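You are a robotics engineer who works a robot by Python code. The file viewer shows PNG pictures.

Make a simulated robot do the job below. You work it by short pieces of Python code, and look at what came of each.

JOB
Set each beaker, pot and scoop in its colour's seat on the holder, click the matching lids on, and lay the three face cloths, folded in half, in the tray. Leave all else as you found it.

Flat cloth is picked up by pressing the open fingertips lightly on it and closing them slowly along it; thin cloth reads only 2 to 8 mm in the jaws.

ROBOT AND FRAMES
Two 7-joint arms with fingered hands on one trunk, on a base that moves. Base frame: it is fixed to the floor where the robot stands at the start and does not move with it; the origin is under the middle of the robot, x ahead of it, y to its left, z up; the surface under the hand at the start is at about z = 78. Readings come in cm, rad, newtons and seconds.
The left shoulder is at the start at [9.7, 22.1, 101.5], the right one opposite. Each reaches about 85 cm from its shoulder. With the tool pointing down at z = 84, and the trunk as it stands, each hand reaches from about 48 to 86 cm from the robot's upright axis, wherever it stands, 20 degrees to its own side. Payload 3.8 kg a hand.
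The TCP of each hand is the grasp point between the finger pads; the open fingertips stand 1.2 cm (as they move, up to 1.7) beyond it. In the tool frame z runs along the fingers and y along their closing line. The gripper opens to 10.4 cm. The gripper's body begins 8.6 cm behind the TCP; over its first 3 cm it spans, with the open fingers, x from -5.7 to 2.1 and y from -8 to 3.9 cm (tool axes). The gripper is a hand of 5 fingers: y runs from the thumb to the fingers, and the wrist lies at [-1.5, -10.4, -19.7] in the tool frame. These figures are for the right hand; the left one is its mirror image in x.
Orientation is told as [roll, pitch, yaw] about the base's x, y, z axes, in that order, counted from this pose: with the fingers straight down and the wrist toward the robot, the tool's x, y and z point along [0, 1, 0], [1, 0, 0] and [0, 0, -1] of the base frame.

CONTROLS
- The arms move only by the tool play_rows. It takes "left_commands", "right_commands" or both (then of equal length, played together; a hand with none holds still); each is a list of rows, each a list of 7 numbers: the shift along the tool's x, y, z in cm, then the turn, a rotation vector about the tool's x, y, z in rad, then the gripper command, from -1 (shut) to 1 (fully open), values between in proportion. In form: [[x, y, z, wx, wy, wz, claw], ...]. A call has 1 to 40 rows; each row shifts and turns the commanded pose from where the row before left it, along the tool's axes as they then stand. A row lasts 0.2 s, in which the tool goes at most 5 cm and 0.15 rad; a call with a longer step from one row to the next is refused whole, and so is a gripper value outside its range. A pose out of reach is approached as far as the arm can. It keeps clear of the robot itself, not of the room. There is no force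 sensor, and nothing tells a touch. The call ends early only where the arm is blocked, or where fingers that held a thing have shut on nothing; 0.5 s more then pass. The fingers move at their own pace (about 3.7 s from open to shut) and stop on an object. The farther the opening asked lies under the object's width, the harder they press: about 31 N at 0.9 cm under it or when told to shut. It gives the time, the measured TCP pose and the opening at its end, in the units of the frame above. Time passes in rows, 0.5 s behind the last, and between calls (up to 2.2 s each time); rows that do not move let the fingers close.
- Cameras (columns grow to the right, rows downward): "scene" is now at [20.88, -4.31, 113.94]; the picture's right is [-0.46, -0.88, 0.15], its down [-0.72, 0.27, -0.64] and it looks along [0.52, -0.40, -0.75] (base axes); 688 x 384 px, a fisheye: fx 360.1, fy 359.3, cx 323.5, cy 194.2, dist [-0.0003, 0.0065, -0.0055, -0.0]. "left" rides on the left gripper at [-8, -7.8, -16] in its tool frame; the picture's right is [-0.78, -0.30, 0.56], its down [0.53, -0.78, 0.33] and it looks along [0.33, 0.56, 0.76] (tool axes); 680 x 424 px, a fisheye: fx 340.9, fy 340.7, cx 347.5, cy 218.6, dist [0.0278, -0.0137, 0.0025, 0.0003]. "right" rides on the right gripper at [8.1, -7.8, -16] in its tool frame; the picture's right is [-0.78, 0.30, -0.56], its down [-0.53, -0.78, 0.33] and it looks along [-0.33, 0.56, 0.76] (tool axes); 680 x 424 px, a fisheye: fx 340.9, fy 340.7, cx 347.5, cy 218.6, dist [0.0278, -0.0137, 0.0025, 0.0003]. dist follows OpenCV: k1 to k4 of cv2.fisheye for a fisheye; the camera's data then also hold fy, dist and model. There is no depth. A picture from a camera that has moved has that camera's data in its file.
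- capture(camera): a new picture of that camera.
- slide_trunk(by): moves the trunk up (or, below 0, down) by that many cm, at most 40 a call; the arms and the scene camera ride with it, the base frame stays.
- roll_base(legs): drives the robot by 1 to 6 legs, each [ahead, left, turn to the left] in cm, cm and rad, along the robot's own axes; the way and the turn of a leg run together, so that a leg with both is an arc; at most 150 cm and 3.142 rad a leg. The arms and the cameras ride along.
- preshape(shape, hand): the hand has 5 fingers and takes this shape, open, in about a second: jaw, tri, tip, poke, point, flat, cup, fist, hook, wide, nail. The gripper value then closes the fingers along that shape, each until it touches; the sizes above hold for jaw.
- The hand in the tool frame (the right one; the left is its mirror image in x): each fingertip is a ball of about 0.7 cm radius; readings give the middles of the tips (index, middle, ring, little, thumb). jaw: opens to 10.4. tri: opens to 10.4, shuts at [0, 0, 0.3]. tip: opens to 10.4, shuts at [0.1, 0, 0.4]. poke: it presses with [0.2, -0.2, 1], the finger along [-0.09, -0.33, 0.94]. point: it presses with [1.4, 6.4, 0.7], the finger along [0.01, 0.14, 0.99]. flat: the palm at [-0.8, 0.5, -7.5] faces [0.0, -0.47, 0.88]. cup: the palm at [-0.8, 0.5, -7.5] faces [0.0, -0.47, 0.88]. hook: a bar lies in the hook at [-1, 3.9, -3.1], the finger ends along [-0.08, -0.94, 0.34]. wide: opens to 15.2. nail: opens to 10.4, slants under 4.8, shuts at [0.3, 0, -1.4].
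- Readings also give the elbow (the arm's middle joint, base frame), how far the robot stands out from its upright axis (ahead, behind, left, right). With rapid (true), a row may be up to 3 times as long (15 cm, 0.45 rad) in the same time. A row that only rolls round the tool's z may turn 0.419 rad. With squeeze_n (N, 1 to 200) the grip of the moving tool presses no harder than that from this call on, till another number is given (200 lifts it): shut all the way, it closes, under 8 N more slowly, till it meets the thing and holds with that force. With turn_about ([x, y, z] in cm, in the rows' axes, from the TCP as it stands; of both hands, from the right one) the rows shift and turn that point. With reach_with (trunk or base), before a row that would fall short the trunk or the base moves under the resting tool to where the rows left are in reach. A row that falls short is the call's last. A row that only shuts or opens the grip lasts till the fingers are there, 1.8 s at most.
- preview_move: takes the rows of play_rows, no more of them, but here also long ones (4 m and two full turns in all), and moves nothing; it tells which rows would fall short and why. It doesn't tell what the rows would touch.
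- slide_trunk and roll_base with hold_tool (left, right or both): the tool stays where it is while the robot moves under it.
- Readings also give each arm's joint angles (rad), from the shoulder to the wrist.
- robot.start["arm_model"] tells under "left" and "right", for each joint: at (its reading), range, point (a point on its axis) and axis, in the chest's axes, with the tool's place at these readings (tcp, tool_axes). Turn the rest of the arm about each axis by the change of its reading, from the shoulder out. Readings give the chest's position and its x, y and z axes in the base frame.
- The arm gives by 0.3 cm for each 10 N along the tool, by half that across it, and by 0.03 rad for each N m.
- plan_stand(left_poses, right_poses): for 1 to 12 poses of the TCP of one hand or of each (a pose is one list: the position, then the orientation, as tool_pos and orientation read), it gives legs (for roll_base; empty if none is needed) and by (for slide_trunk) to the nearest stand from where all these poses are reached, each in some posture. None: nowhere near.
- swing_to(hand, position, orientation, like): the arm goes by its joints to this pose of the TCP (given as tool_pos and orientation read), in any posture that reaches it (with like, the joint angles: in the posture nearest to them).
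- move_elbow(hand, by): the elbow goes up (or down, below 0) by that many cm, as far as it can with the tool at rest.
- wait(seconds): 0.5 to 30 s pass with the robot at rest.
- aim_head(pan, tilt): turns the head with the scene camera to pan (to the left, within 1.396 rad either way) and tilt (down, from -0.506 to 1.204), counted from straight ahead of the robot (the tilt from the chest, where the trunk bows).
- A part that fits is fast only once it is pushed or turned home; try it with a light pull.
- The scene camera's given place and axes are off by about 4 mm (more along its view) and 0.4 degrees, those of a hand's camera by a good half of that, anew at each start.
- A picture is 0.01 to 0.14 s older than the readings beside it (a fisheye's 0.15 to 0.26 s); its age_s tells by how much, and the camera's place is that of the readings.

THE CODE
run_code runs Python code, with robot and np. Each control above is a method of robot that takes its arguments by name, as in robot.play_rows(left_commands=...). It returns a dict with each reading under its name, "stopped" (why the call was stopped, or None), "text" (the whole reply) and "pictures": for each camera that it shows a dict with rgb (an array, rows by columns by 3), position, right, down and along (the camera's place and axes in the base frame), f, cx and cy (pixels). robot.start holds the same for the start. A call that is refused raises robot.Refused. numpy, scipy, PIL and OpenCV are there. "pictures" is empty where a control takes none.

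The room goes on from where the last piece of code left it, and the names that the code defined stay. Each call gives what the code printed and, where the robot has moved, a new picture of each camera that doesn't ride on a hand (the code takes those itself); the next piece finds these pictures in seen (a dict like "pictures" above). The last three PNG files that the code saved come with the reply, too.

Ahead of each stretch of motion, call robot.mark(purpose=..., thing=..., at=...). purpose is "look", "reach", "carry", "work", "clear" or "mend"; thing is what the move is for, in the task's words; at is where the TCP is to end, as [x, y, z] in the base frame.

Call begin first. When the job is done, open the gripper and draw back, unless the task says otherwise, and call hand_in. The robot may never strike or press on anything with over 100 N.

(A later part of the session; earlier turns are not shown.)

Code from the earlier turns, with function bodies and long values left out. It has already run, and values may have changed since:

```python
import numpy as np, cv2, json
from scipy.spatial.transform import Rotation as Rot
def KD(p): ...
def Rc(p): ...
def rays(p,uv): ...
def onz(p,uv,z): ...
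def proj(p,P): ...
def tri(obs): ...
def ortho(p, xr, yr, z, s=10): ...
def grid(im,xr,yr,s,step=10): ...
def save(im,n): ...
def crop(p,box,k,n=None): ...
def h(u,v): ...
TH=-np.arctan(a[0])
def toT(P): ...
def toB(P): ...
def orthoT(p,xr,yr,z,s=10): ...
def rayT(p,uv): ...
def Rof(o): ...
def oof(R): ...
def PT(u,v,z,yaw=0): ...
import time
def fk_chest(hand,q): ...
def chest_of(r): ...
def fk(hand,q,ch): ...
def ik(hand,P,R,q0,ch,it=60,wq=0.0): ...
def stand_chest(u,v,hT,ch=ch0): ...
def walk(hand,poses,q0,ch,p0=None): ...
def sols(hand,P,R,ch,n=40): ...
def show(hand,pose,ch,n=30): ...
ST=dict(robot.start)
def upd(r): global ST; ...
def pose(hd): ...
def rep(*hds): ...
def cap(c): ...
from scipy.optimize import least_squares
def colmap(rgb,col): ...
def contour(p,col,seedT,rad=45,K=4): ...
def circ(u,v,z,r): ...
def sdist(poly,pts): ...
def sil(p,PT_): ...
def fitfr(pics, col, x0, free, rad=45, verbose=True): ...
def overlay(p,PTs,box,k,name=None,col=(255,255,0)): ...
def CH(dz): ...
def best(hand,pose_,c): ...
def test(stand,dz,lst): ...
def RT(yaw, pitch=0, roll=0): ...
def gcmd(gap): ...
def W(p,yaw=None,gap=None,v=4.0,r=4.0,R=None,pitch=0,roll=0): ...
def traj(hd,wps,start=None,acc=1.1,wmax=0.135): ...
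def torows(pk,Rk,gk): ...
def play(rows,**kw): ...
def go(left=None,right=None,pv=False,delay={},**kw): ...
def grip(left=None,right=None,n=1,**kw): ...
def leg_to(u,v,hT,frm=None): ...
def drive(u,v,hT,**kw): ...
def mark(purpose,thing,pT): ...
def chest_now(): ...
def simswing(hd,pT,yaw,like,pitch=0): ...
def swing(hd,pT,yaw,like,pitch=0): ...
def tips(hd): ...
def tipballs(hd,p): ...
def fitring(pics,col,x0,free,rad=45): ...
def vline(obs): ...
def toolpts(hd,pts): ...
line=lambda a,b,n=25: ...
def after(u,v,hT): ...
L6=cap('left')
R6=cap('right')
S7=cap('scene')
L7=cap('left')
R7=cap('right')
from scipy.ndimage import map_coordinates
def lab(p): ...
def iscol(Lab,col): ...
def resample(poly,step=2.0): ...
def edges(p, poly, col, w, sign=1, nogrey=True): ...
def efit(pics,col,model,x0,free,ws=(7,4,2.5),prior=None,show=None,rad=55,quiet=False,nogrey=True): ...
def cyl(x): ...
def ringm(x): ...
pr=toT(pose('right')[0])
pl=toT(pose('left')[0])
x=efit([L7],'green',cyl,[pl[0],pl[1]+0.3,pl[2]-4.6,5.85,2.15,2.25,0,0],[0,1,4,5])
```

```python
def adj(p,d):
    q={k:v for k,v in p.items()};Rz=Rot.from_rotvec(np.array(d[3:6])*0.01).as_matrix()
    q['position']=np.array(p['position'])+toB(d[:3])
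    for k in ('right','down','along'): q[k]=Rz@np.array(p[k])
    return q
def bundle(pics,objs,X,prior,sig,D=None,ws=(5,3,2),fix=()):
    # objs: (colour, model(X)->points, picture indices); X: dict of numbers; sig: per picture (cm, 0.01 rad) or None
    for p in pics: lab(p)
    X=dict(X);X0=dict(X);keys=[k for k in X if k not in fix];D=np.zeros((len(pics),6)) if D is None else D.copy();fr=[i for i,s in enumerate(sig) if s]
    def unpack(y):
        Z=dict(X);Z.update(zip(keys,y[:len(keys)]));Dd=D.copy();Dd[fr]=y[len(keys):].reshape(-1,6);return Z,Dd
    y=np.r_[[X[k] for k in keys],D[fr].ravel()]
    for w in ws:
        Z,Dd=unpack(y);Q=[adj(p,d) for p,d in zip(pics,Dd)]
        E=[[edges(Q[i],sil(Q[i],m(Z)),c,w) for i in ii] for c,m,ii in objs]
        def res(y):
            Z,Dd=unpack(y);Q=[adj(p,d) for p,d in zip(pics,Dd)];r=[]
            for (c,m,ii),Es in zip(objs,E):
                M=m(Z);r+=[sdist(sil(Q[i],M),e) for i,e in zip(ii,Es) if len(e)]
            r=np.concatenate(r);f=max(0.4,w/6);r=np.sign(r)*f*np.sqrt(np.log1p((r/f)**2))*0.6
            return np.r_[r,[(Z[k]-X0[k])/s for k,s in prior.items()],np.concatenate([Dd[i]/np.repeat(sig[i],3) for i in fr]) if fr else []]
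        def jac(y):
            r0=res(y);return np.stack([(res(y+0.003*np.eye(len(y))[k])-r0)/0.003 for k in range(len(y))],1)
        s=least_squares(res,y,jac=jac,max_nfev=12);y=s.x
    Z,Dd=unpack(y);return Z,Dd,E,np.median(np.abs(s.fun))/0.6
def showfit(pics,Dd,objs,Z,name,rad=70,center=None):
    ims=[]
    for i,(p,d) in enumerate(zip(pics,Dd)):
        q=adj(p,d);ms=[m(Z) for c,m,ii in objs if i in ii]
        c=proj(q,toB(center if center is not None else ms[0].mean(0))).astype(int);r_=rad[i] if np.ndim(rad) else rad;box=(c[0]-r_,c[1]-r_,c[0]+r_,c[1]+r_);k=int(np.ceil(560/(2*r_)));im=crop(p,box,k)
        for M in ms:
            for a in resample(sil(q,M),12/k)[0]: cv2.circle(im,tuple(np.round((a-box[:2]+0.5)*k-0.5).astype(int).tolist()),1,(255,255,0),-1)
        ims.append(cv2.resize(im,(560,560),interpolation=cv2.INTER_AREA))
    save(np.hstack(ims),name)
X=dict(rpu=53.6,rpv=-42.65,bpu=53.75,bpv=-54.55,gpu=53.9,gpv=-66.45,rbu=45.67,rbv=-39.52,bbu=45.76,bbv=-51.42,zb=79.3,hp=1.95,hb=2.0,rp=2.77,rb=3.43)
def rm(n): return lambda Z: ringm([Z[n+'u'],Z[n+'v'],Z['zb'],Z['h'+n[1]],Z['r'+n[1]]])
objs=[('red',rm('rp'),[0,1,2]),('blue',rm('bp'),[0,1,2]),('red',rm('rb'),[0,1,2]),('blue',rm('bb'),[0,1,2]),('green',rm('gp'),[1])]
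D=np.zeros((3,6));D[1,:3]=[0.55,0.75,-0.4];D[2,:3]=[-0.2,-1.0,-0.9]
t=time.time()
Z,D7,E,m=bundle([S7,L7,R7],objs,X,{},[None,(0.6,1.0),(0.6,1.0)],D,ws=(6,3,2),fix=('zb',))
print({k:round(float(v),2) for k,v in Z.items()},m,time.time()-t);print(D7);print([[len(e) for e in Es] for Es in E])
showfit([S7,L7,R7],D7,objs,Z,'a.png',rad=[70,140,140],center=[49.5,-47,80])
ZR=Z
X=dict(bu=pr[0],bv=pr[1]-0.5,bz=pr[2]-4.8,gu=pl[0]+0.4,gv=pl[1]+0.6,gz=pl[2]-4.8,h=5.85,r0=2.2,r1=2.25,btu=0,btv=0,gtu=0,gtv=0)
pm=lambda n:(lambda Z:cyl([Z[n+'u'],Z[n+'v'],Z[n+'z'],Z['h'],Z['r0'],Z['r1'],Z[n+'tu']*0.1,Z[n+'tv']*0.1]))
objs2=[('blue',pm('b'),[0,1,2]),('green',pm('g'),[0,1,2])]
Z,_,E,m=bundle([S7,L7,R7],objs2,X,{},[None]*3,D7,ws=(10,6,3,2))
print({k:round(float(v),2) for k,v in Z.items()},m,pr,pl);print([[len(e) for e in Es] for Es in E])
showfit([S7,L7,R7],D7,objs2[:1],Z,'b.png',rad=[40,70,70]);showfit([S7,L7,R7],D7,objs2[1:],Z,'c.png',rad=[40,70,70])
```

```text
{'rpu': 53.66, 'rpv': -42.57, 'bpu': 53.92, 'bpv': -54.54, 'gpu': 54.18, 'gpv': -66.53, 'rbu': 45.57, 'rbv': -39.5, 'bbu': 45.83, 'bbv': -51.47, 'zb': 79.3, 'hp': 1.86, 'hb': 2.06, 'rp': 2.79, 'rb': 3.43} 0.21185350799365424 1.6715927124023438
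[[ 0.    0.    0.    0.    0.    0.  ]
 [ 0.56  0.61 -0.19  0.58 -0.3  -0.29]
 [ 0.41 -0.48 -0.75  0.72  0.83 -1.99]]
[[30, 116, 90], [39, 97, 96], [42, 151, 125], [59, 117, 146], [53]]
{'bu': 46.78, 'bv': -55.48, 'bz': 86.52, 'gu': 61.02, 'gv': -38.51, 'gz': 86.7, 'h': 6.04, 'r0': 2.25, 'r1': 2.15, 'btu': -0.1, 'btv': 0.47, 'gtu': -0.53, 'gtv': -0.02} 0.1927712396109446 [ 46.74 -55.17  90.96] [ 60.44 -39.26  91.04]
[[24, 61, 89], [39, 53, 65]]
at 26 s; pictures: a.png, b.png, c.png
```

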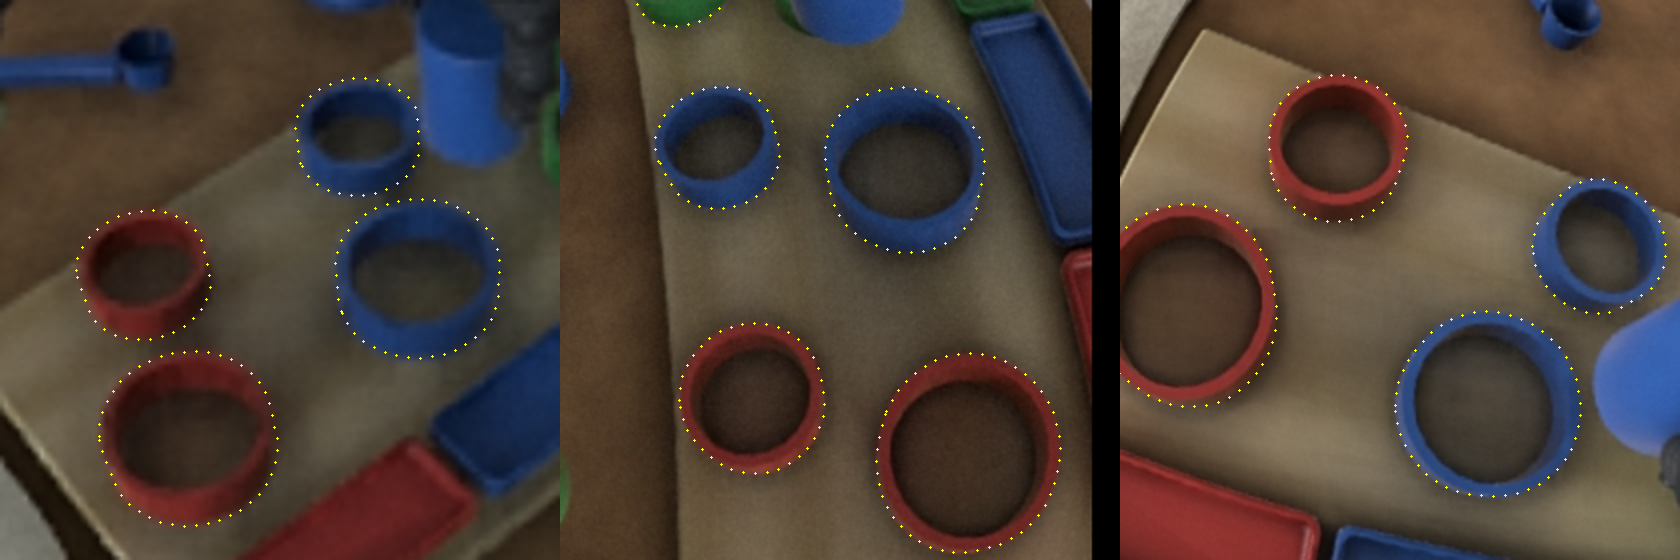

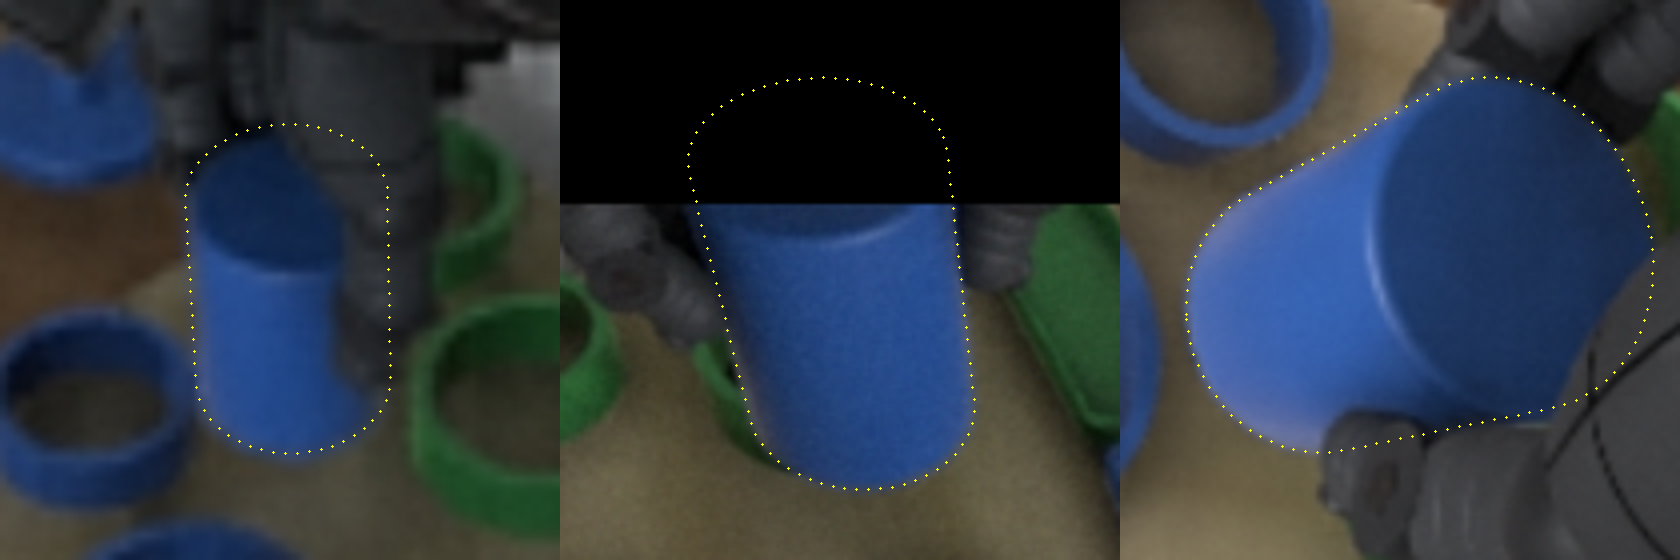

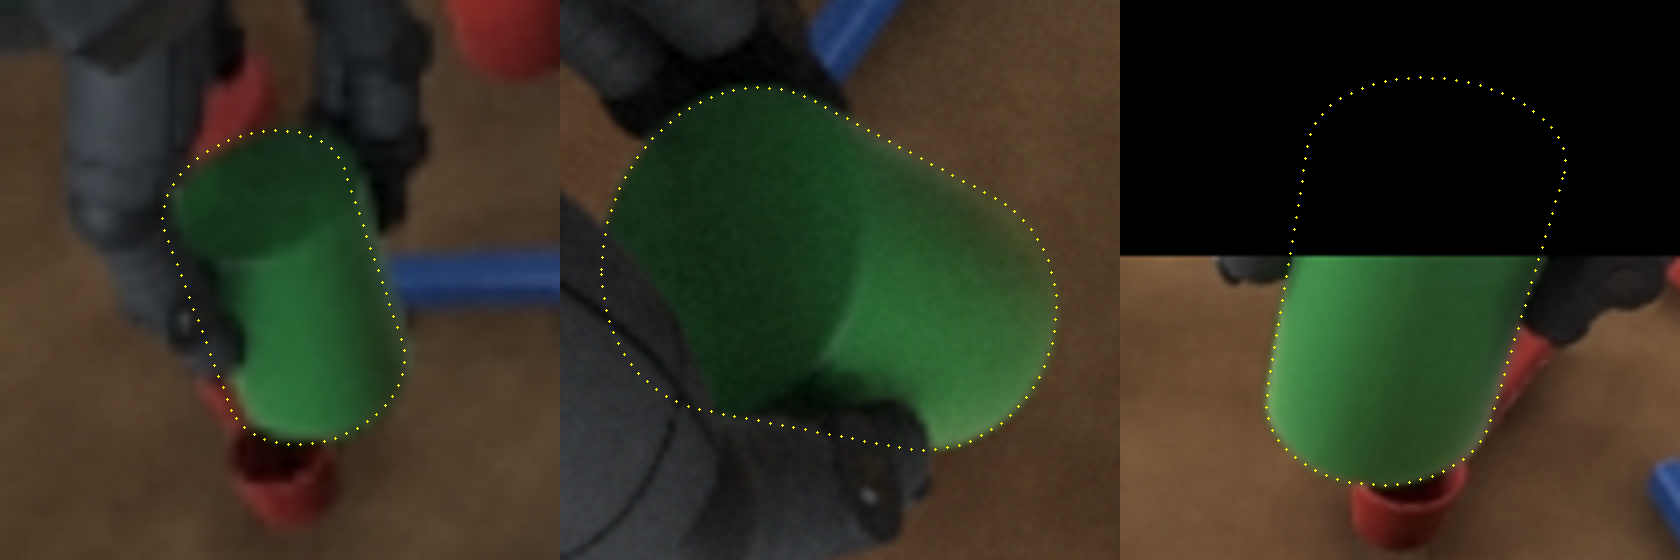

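```python
mark('carry','blue pot',(53.88,-54.23,84.0))
go(right=[W((53.88,-54.23,89),r=2.5),W((53.88,-54.23,86.3),v=1.5)]);rep('right')
def ringobjs(names,ii): return [({'r':'red','b':'blue','g':'green'}[n[0]],rm(n),ii) for n in names]
S8=cap('scene');L8=cap('left');R8=cap('right')
X=dict(ZR);X.update(bu=53.92,bv=-54.54,bz=81.86,h=6.0,r0=2.2,r1=2.2,btu=0,btv=0)
def potcheck(pics,D,X,n,ring,others,name='a.png',sig=[(0.3,0.5),(0.6,1.0),(0.6,1.0)],rad=[35,60,75],ws=(5,3,2),ii=None,ro=None):
    col={'r':'red','b':'blue','g':'green'}[n];ii=ii or list(range(len(pics)))
    fx=[k for k in X if k not in (n+'u',n+'v',n+'z',n+'tu',n+'tv')]
    objs=[(col,pm(n),ii)]+ringobjs([ring]+others,list(range(len(pics))))
    Z,Dd,E,m=bundle(pics,objs,X,{n+'tu':0.3,n+'tv':0.3},sig,D,ws=ws,fix=fx)
    top=Z['zb']+Z['h'+ring[1]]
    print('bottom minus ring: du %.2f dv %.2f, above ring top %.2f, tilt %.3f %.3f, med %.2f'%(Z[n+'u']-Z[ring+'u'],Z[n+'v']-Z[ring+'v'],Z[n+'z']-top,Z[n+'tu']*0.1,Z[n+'tv']*0.1,m),[[len(e) for e in Es] for Es in E]);print(Dd)
    showfit(pics,Dd,objs,Z,name,rad=rad,center=[Z[ring+'u'],Z[ring+'v'],top+1.5]);return Z,Dd
Z8,D8=potcheck([S8,L8,R8],D7,X,'b','bp',['rp','rb','bb'])
```

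```text
t 27.9 base T [  6.8  -20.23] -0.753 chest z 116.91 out [64.0, 36.0, 56.0, 33.0]
right T [ 53.88 -54.22  86.27] rpy -0.002 -0.002 -0.206 gap 3.4 elbow [ 11.14 -58.41 100.71] q [ 1.07  0.18 -1.04  1.4   0.61 -1.2   0.45]
bottom minus ring: du 0.02 dv -0.05, above ring top 0.54, tilt 0.007 0.003, med 0.22 [[22, 70, 48], [30, 72, 77], [29, 116, 123], [43, 151, 96], [58, 107, 94]]
[[-0.04  0.07  0.1  -0.09  0.11  0.32]
 [ 0.58  0.59 -0.17  0.64 -0.22 -0.32]
 [ 0.42 -0.5  -0.69  0.25  0.81 -2.02]]
at 28 s; pictures: scene, a.png
```

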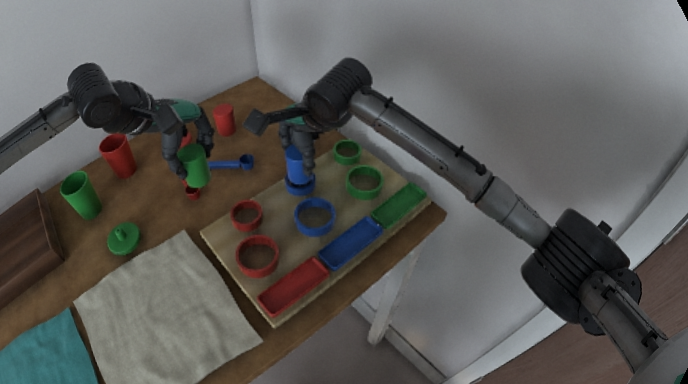

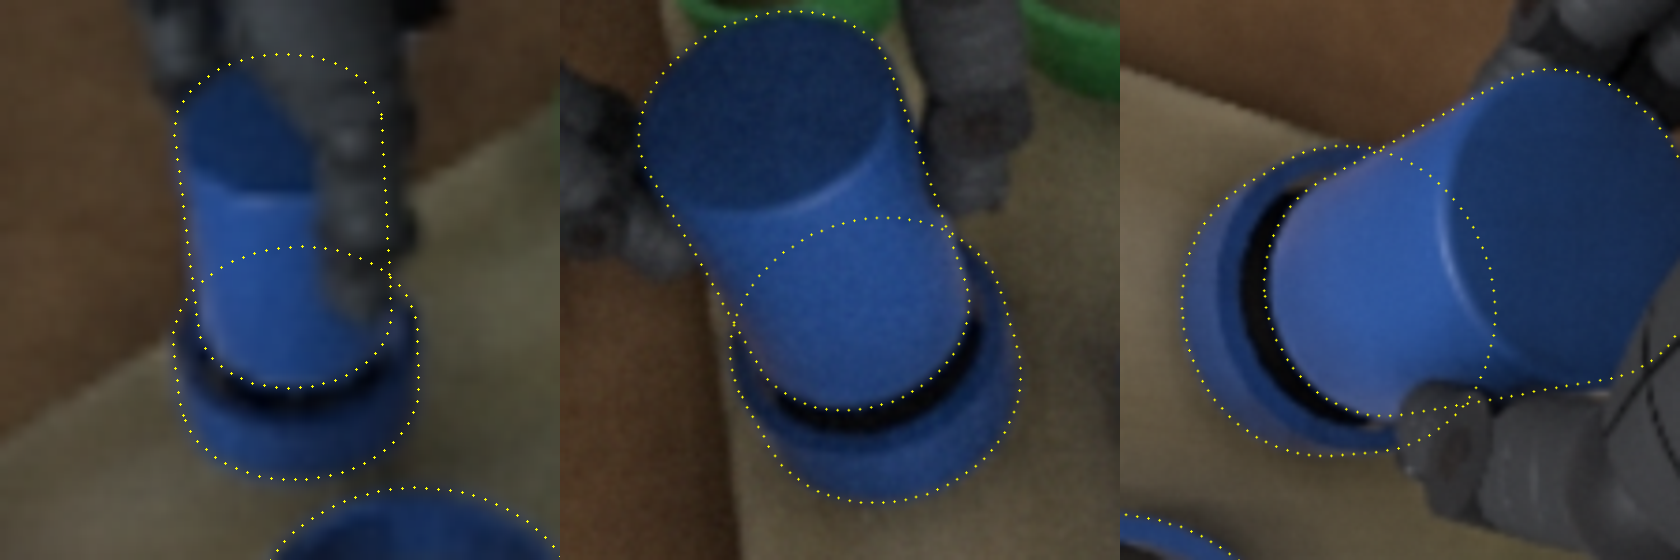

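```python
go(right=[W((53.87,-54.19,83.87),v=0.8)]);rep('right')
R9=cap('right');L9=cap('left')
save(np.hstack([crop(R9,(220,180,440,400),3),crop(L9,(400,0,620,220),3)]),'a.png')
Z9,_=potcheck([cap('scene'),L9,R9],D8,dict(Z8,bz=79.35),'b','bp',['rp','rb','bb'],name='b.png')
go(right=[W((53.87,-54.2,90),r=4),W((35,-52,93),0.3),W((21,-47,88),0.9)],pv=True)
print(best('right',(21,-47,88,0.9),chest_now()))
```

```text
!! off right [0.06 0.01 0.38]
t 29.1 base T [  6.8  -20.23] -0.753 chest z 116.91 out [64.0, 36.0, 56.0, 33.0]
right T [ 53.93 -54.18  84.25] rpy -0.002 -0.005 -0.206 gap 3.43 elbow [ 10.91 -58.    99.99] q [ 1.04  0.17 -1.06  1.37  0.59 -1.16  0.45]
bottom minus ring: du 0.13 dv 0.02, above ring top -1.57, tilt -0.013 -0.002, med 0.22 [[14, 50, 38], [26, 62, 72], [31, 116, 133], [48, 151, 58], [58, 115, 86]]
[[-0.03  0.07  0.09 -0.11  0.11  0.32]
 [ 0.65  0.59 -0.22  0.72 -0.13 -0.25]
 [ 0.44 -0.5  -0.93  0.11  0.9  -2.07]]
right 14 every row is in reach
right fingertips at the last pose, as now bent (base frame): [[0.4, -49.6, 87.4], [1.0, -51.2, 87.4], [-0.7, -53.9, 94.4], [-0.2, -55.0, 94.9], [-3.9, -52.7, 87.5]]
(np.float64(0.1032660864655881), array([ 0.1 ,  0.37, -0.18,  2.41,  1.08, -1.89, -0.83]), array([-10.24, -48.43,  88.93]))
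at 29 s; pictures: scene, a.png, b.png
```

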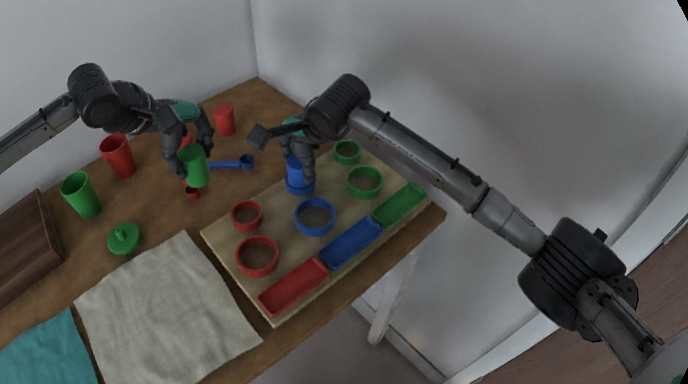

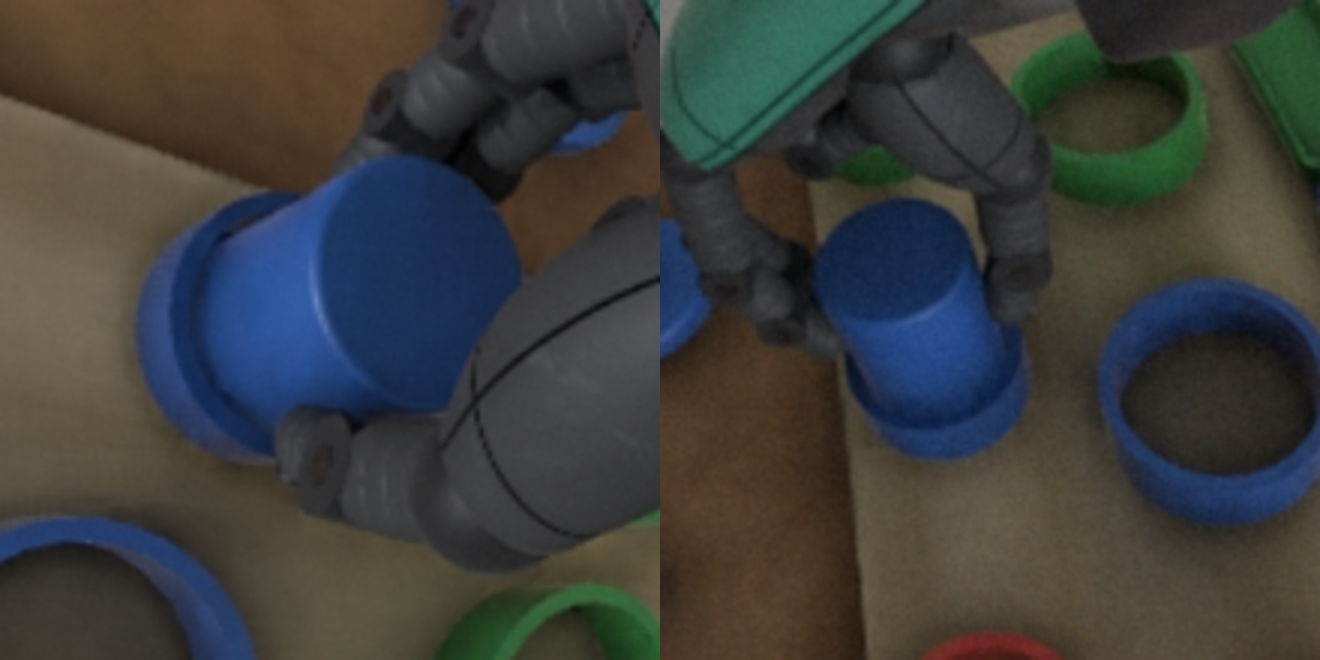

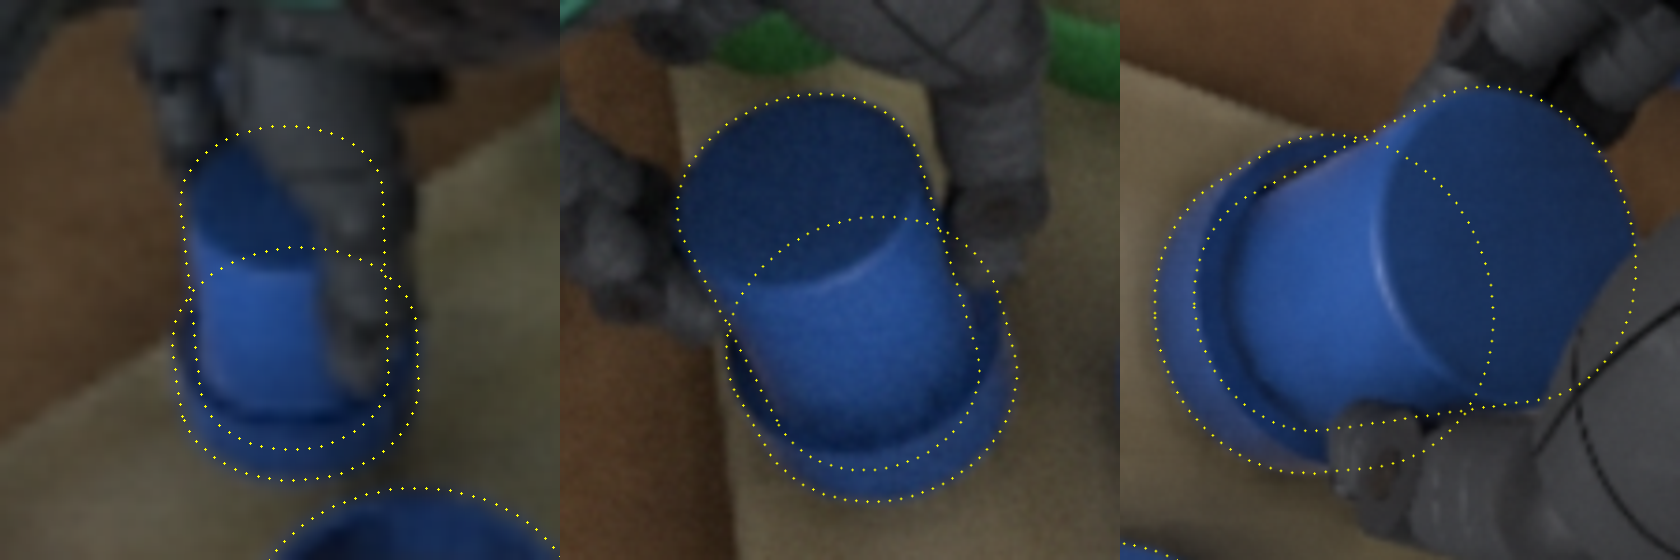

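```python
mark('clear','blue pot',(22,-50,88))
grip(right=6.4)
go(right=[W((53.9,-54.2,90.5),r=4),W((36,-52,92),0.1,r=8),W((22,-50,88),0.4)]);rep('right')
mark('carry','green pot',(53.5,-65,90))
go(left=[W((53.2,-64.5,90),-0.7)]);rep()
S10=cap('scene');L10=cap('left');R10=cap('right')
crop(L10,(0,0,680,424),2,'a.png');crop(R10,(0,0,680,424),2,'b.png');
```

```text
t 33.7 base T [  6.81 -20.22] -0.753 chest z 116.83 out [58.0, 36.0, 56.0, 57.0]
right T [ 21.9  -49.99  87.99] rpy -0.007 -0.001 0.398 gap 6.67 elbow [-19.02 -64.01 107.7 ] q [ 0.57  1.27 -0.78  2.51  1.19 -0.96 -0.06]
t 36.2 base T [  6.81 -20.22] -0.753 chest z 116.87 out [70.0, 36.0, 34.0, 57.0]
left T [ 53.17 -64.51  90.01] rpy 0.003 -0.004 -0.705 gap 3.33 elbow [ 48.09 -23.74 107.59] q [ 1.36  0.22 -1.27  1.25  0.63 -1.33  1.05]
right T [ 21.93 -50.    87.98] rpy -0.005 0.000 0.397 gap 6.67 elbow [-18.93 -63.96 107.69] q [ 0.57  1.27 -0.78  2.5   1.19 -0.96 -0.06]
at 36 s; pictures: scene, a.png, b.png
```

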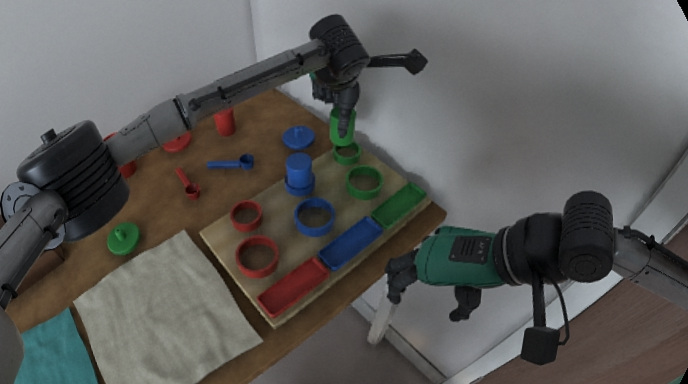

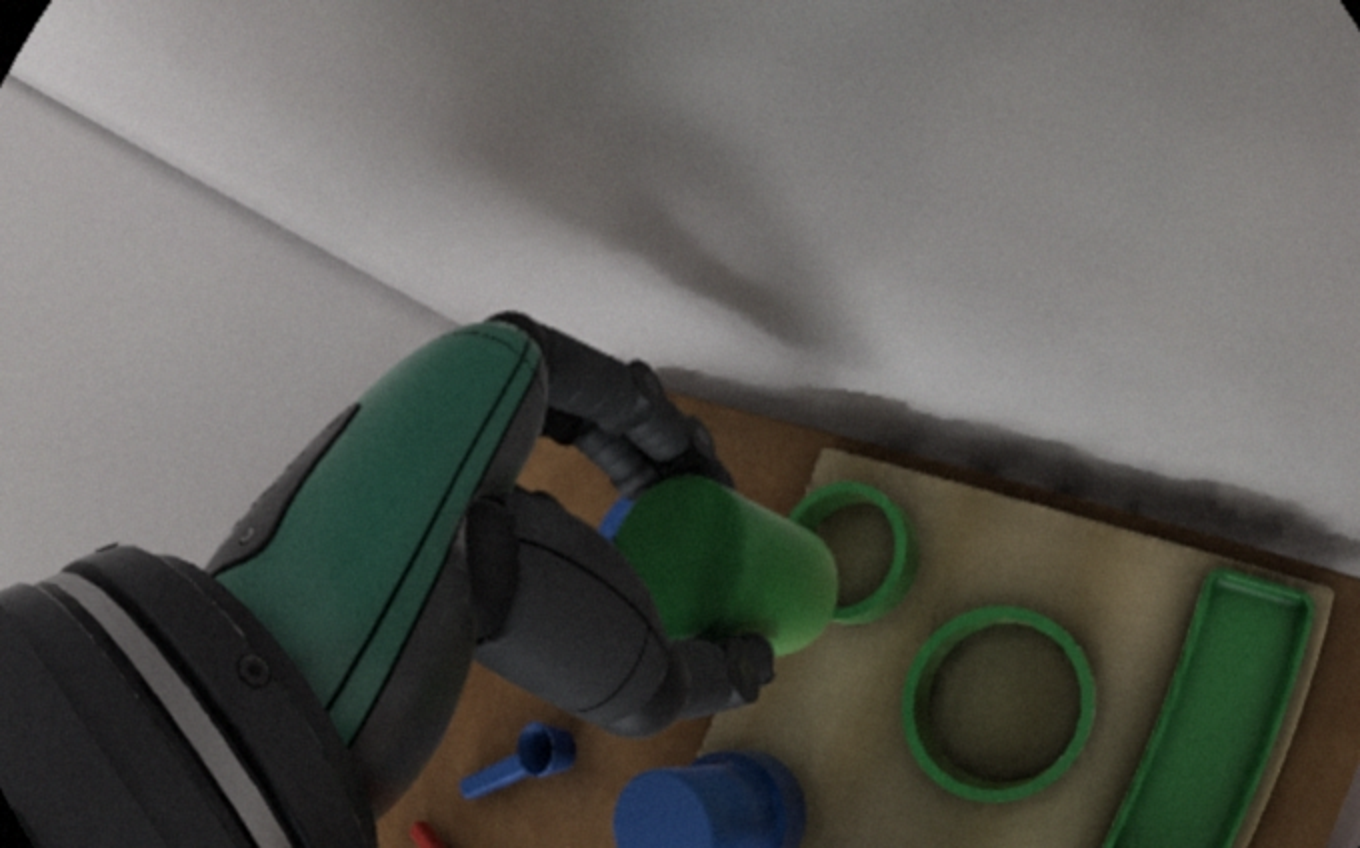

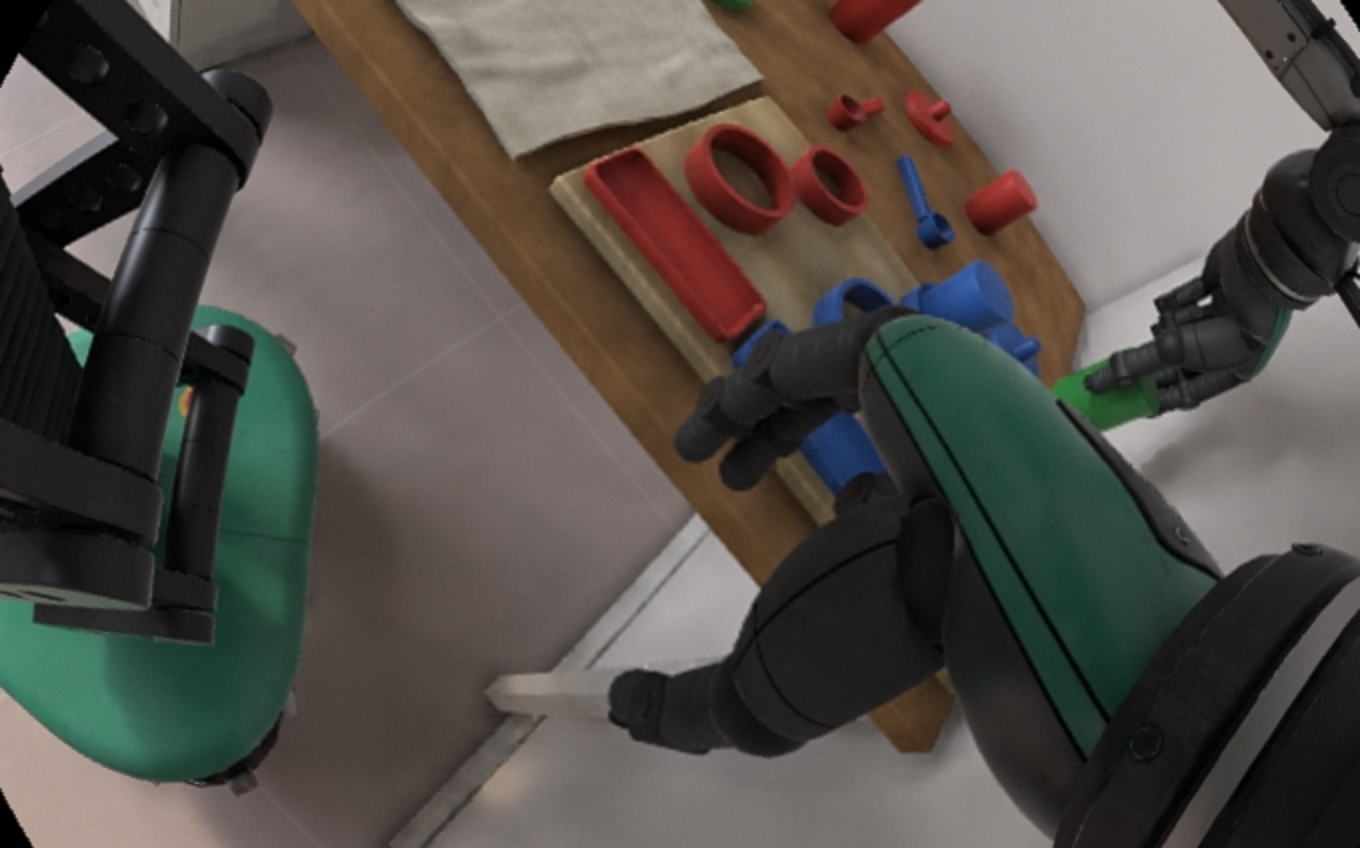

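```python
ZR.update(gbu=46.09,gbv=-63.45)
Z,Dd,E,m=bundle([S10,L10],ringobjs(['gp','gb'],[0,1])+ringobjs(['rp','rb','bb'],[0]),ZR,{},[(0.3,0.5),(0.6,1.0)],D8[:2],ws=(8,4,2),fix=[k for k in ZR if k not in('gpu','gpv','gbu','gbv')])
print({k:round(float(Z[k]),2) for k in('gpu','gpv','gbu','gbv')},Dd,[[len(e) for e in Es] for Es in E]);ZR.update(Z)
pl=toT(pose('left')[0])
X=dict(ZR);X.update(gu=pl[0]+0.3,gv=pl[1]+0.8,gz=pl[2]-4.4,h=6.0,r0=2.2,r1=2.2,gtu=0,gtv=0)
Z10,D10=potcheck([S10,L10],Dd,X,'g','gp',['gb'],sig=[(0.3,0.5),(0.6,1.0)],rad=[45,110],ws=(8,4,2))
print(Z10['gu']-pl[0],Z10['gv']-pl[1],Z10['gz']-pl[2])
print('table edge',toT(onz(adj(L10,D10[1]),[h(690,398),h(830,432),h(1100,507),h(1350,576)],78)))
```

```text
{'gpu': 54.1, 'gpv': -66.43, 'gbu': 46.03, 'gbv': -63.38} [[-0.01  0.01  0.12 -0.1   0.09  0.26]
 [ 0.41  0.34 -0.08 -0.03  0.28 -0.31]] [[30, 65], [59, 154], [35], [46], [57]]
bottom minus ring: du -0.64 dv 2.20, above ring top 4.48, tilt -0.016 -0.001, med 0.20 [[29, 63], [32, 64], [59, 154]]
[[ 0.05  0.03  0.09 -0.09  0.03  0.15]
 [ 0.48  0.37 -0.06 -0.02  0.59 -0.36]]
0.2914094383570003 0.28261300031587666 -4.367582043335048
table edge [[ 67.31 -71.29  78.  ]
 [ 58.3  -71.59  78.  ]
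 [ 45.36 -71.76  78.  ]
 [ 34.6  -72.09  78.  ]]
at 36 s; pictures: a.png
```

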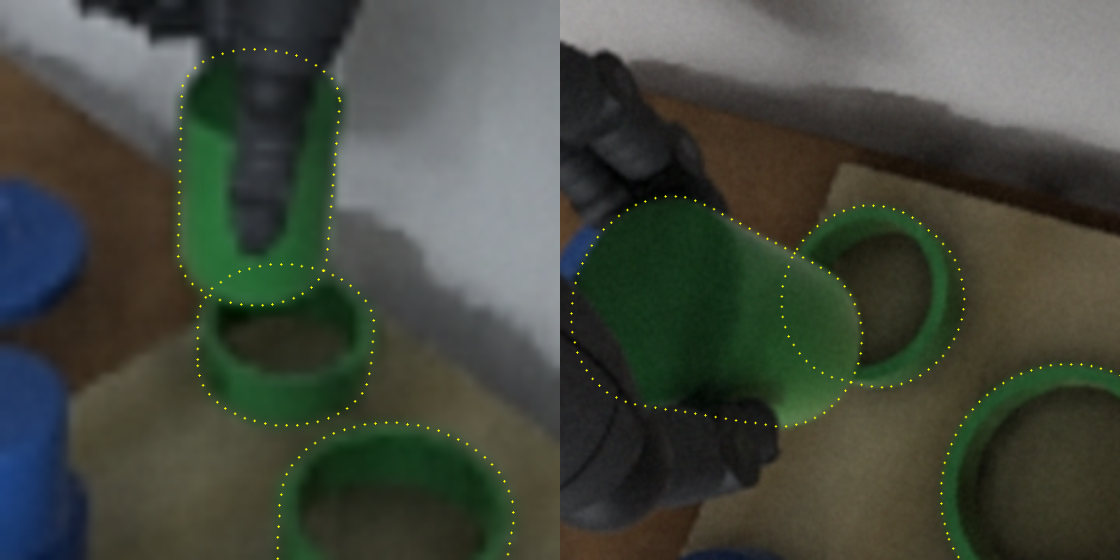

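```python
mark('carry','green pot',(53.8,-66.7,84.1))
go(left=[W((53.81,-66.71,88.3),r=1.5,v=2),W((53.81,-66.71,86.15),v=1.5)]);rep('left')
S11=cap('scene');L11=cap('left')
Z11,D11=potcheck([S11,L11],D10,dict(Z10,gu=ZR['gpu'],gv=ZR['gpv'],gz=81.8),'g','gp',['gb'],sig=[(0.3,0.5),(0.6,1.0)],rad=[35,80])
```

```text
t 37.6 base T [  6.81 -20.22] -0.753 chest z 116.87 out [72.0, 36.0, 34.0, 57.0]
left T [ 53.81 -66.77  86.12] rpy 0.002 -0.004 -0.705 gap 3.4 elbow [ 45.88 -25.9  106.61] q [ 1.33  0.12 -1.29  1.05  0.59 -1.21  1.02]
bottom minus ring: du -0.00 dv -0.08, above ring top 0.68, tilt -0.019 -0.009, med 0.23 [[14, 41], [33, 36], [59, 119]]
[[ 0.06  0.01  0.06 -0.06 -0.05  0.11]
 [ 0.44  0.3   0.07 -0.2   0.66  0.13]]
at 38 s; pictures: scene, a.png
```

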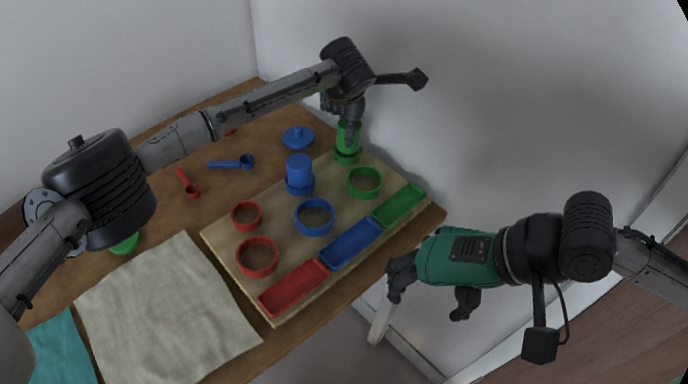

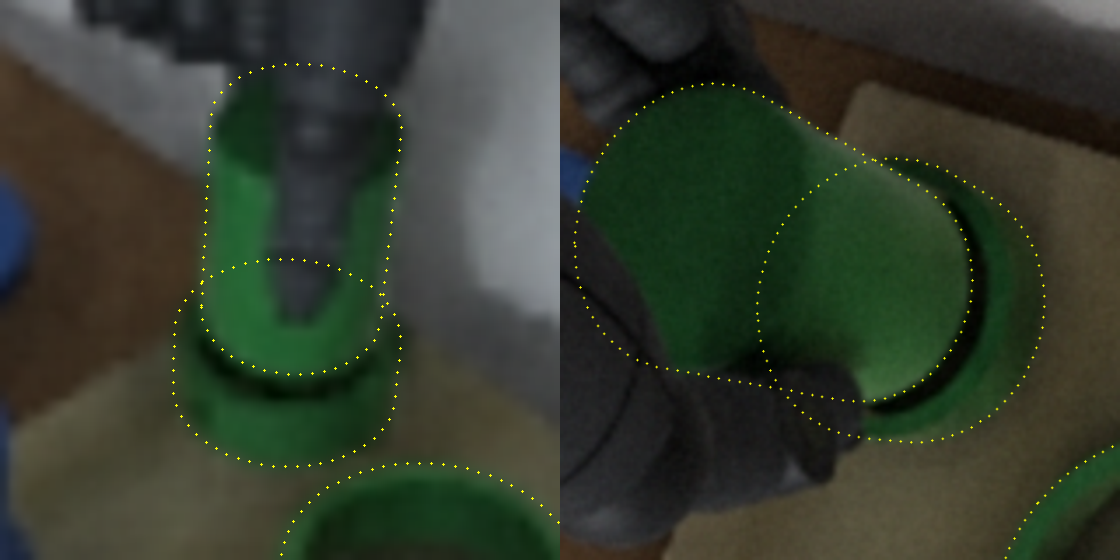

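```python
go(left=[W((53.82,-66.70,83.82),v=0.8)]);rep('left')
S12=cap('scene');L12=cap('left')
Z12,D12=potcheck([S12,L12],D11,dict(Z11,gz=79.6),'g','gp',['gb'],sig=[(0.3,0.5),(0.6,1.0)],rad=[35,80])
rp_=efit([S7],'red',cyl,[79,-53,78,6,2.2,2.2],[0,1],show='b.png',rad=30)
efit([adj(R7,D7[2])],'red',cyl,rp_,[0,1])
```

```text
t 38.7 base T [  6.81 -20.22] -0.753 chest z 116.87 out [72.0, 36.0, 34.0, 57.0]
left T [ 53.86 -66.65  84.01] rpy 0.002 -0.005 -0.703 gap 3.43 elbow [ 45.54 -25.85 105.8 ] q [ 1.29  0.11 -1.3   1.02  0.57 -1.17  1.03]
bottom minus ring: du 0.01 dv -0.02, above ring top -1.14, tilt -0.021 -0.013, med 0.22 [[11, 33], [30, 23], [59, 125]]
[[ 0.06  0.01  0.06 -0.07 -0.03  0.1 ]
 [ 0.3   0.26  0.42 -0.08  0.54 -0.19]]
red [ 78.91 -52.64  78.     6.     2.2    2.2 ] n [42] med 0.24
red [ 79.17 -52.45  78.     6.     2.2    2.2 ] n [74] med 0.24
at 39 s; pictures: scene, a.png, b.png
```

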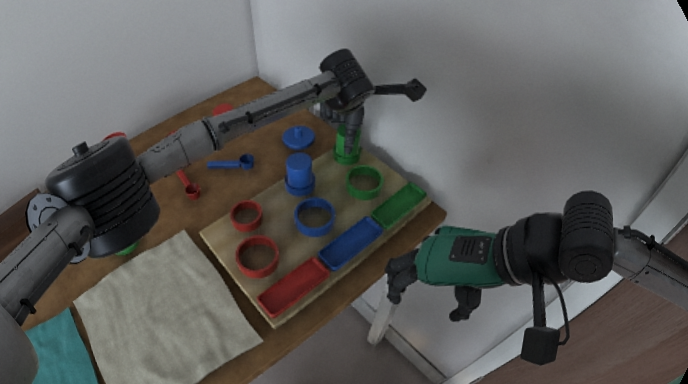

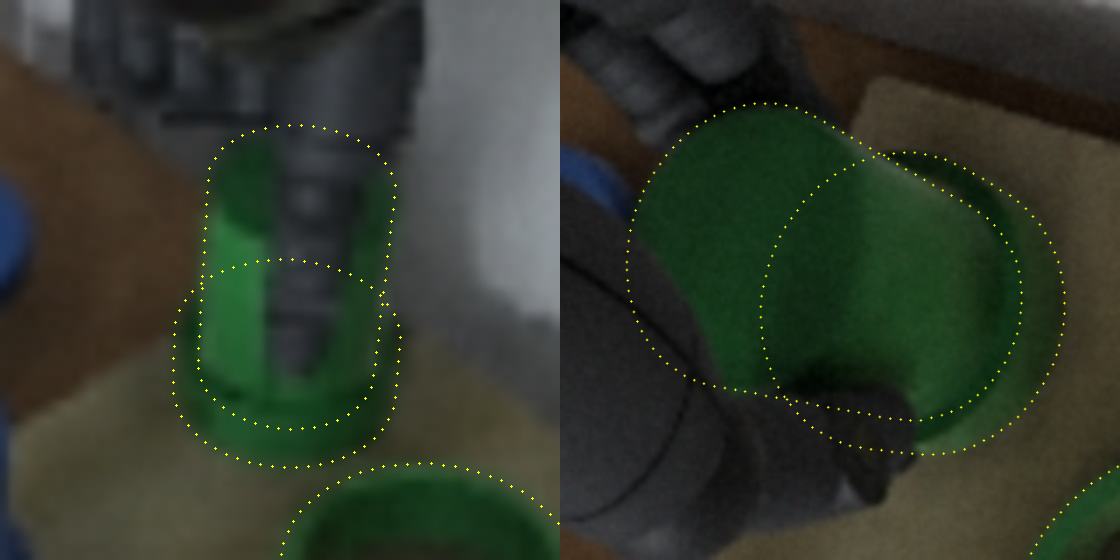

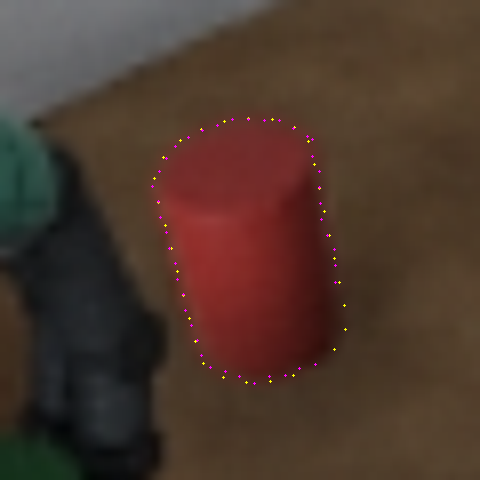

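```python
mark('clear','green pot',(53.9,-66.6,88.5))
grip(left=5.3)
mark('reach','red pot',(78.6,-52.9,82.6))
w=[W((53.9,-66.6,89.5),r=3),W((66,-59,90),-0.7,7.0,r=6),W((78.6,-52.9,87.5),-0.7)]
go(left=w,pv=True)
go(left=w);rep('left')
L13=cap('left');S13=cap('scene')
x=efit([L13],'red',cyl,[78.6,-52.9,78,6,2.2,2.2],[0,1],ws=(12,6,3),show='a.png',rad=70)
efit([L13],'red',cyl,x,[0,1,2],ws=(4,3));
```

```text
left 12 every row is in reach
left fingertips at the last pose, as now bent (base frame): [[48.7, -85.0, 87.0], [50.1, -84.3, 87.0], [50.0, -80.0, 93.0], [50.9, -79.3, 93.6], [46.5, -78.4, 87.1]]
t 43.0 base T [  6.81 -20.22] -0.753 chest z 116.92 out [82.0, 36.0, 38.0, 57.0]
left T [ 78.57 -52.92  87.37] rpy -0.005 0.002 -0.700 gap 7.1 elbow [ 51.06 -19.32 108.92] q [ 1.37  0.4  -1.09  0.69  0.92 -0.94  0.35]
red [ 78.67 -53.17  78.     6.     2.2    2.2 ] n [104] med 0.44
red [ 78.48 -53.19  78.29   6.     2.2    2.2 ] n [104] med 0.39
at 43 s; pictures: scene, a.png
```

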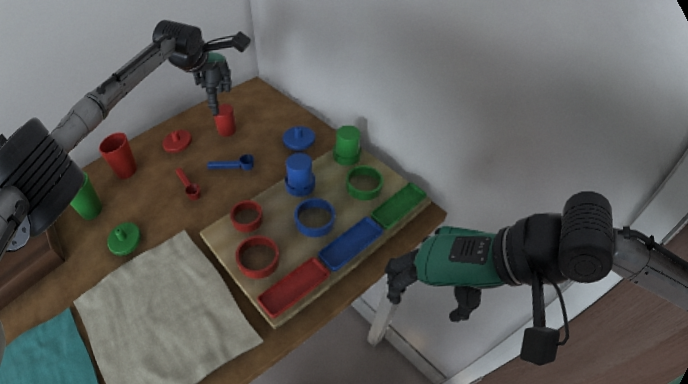

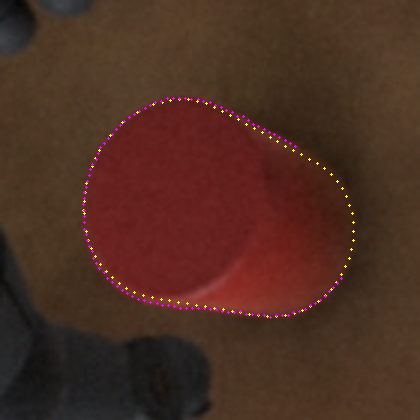

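```python
go(left=[W((78.55,-53.15,82.6),v=1.8)])
grip(left=0,squeeze_n=10);rep('left');print(ST['left_fingertips'])
def heldcentre(hd):
    t=np.array(ST[hd+'_fingertips'])[[0,1,4],:2];A=2*(t[1:]-t[0]);b=(t[1:]**2).sum(1)-(t[0]**2).sum();c=np.linalg.solve(A,b);return c,np.linalg.norm(t[0]-c)
print(heldcentre('left'))
assert 2.8<ST['left_finger_gap']<4.5
mark('carry','red pot',(53.15,-43.15,84.0))
go(left=[W((78.5,-53.1,88.5),r=3),W((53.15,-43.15,89.5),-0.9,r=3),W((53.15,-43.15,86.3),v=1.5)]);rep('left')
S14=cap('scene');L14=cap('left');R14=cap('right')
X=dict(ZR);X.update(ru=ZR['rpu'],rv=ZR['rpv'],rz=81.9,h=6.0,r0=2.2,r1=2.2,rtu=0,rtv=0)
Z14,D14=potcheck([S14,L14],np.array([D11[0],D7[1]]),X,'r','rp',['rb','bb'],sig=[(0.3,0.5),(0.6,1.0)],rad=[35,80],ws=(7,4,2))
```

```text
t 46.3 base T [  6.81 -20.22] -0.753 chest z 116.92 out [80.0, 36.0, 36.0, 57.0]
left T [ 78.58 -53.04  82.56] rpy -0.004 0.000 -0.698 gap 3.56 elbow [ 49.69 -21.1  107.59] q [ 1.33  0.32 -1.08  0.54  0.91 -0.83  0.29]
[[-0.89, 2.33, 0.37], [0.75, 2.3, 0.45], [2.53, -0.72, -6.03], [3.45, -0.84, -6.64], [0.0, -2.86, 0.27]]
(array([-0.12, -0.21]), np.float64(2.6539335370091885))
t 49.5 base T [  6.81 -20.22] -0.753 chest z 116.84 out [56.0, 36.0, 52.0, 57.0]
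left T [ 53.11 -43.24  86.41] rpy 0.002 0.000 -0.897 gap 3.53 elbow [ 52.31  -1.56 106.52] q [ 1.07  0.98 -1.2   2.09  0.68 -1.21  0.99]
bottom minus ring: du -0.05 dv -0.32, above ring top 0.66, tilt -0.008 -0.009, med 0.22 [[20, 35], [15, 28], [50, 148], [58, 161]]
[[-0.    0.04  0.09 -0.1   0.03  0.15]
 [ 0.5   0.43 -0.15  0.78  0.15 -0.75]]
at 49 s; pictures: scene, a.png
```

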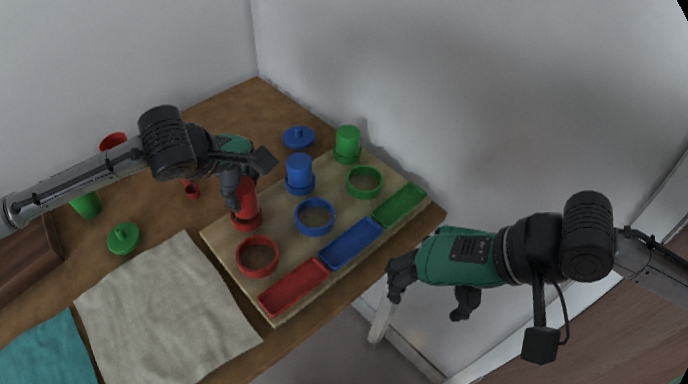

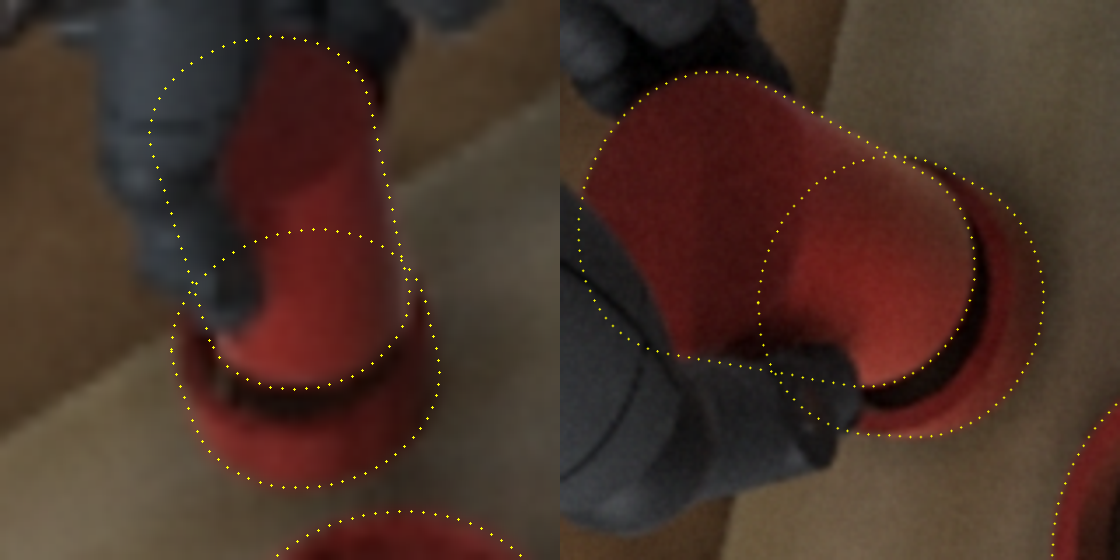

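```python
go(left=[W((53.16,-42.93,86.15),v=0.6,r=0.2),W((53.16,-42.93,84.05),v=0.8)]);rep('left')
S15=cap('scene');L15=cap('left')
Z15,D15=potcheck([S15,L15],D14,dict(Z14,ru=ZR['rpu'],rv=ZR['rpv'],rz=79.6),'r','rp',['rb','bb'],sig=[(0.3,0.5),(0.6,1.0)],rad=[35,80])
gb_=efit([S7],'green',cyl,[77.8,-17.6,78,8.35,2.5,3.25],[0,1,3,4,5],show='b.png',rad=35)
rb_=efit([S7],'red',cyl,[83.3,-28.6,78,8.35,2.5,3.25],[0,1,3,4,5],show='c.png',rad=35)
```

```text
t 50.5 base T [  6.81 -20.22] -0.753 chest z 116.84 out [55.0, 36.0, 52.0, 57.0]
left T [ 53.12 -42.95  84.17] rpy 0.000 0.000 -0.897 gap 3.5 elbow [ 51.92  -1.18 105.82] q [ 1.03  0.98 -1.22  2.07  0.63 -1.16  1.  ]
bottom minus ring: du 0.31 dv -0.14, above ring top -1.85, tilt -0.009 -0.007, med 0.22 [[4, 19], [16, 23], [47, 161], [58, 167]]
[[-0.    0.03  0.08 -0.12  0.03  0.15]
 [ 0.42  0.43  0.05  1.05  0.06 -0.84]]
green [ 78.33 -17.42  78.     8.45   2.56   3.35] n [55] med 0.03
red [ 83.73 -28.28  78.     8.36   2.52   3.27] n [45] med 0.03
at 51 s; pictures: scene, a.png, b.png, c.png
```

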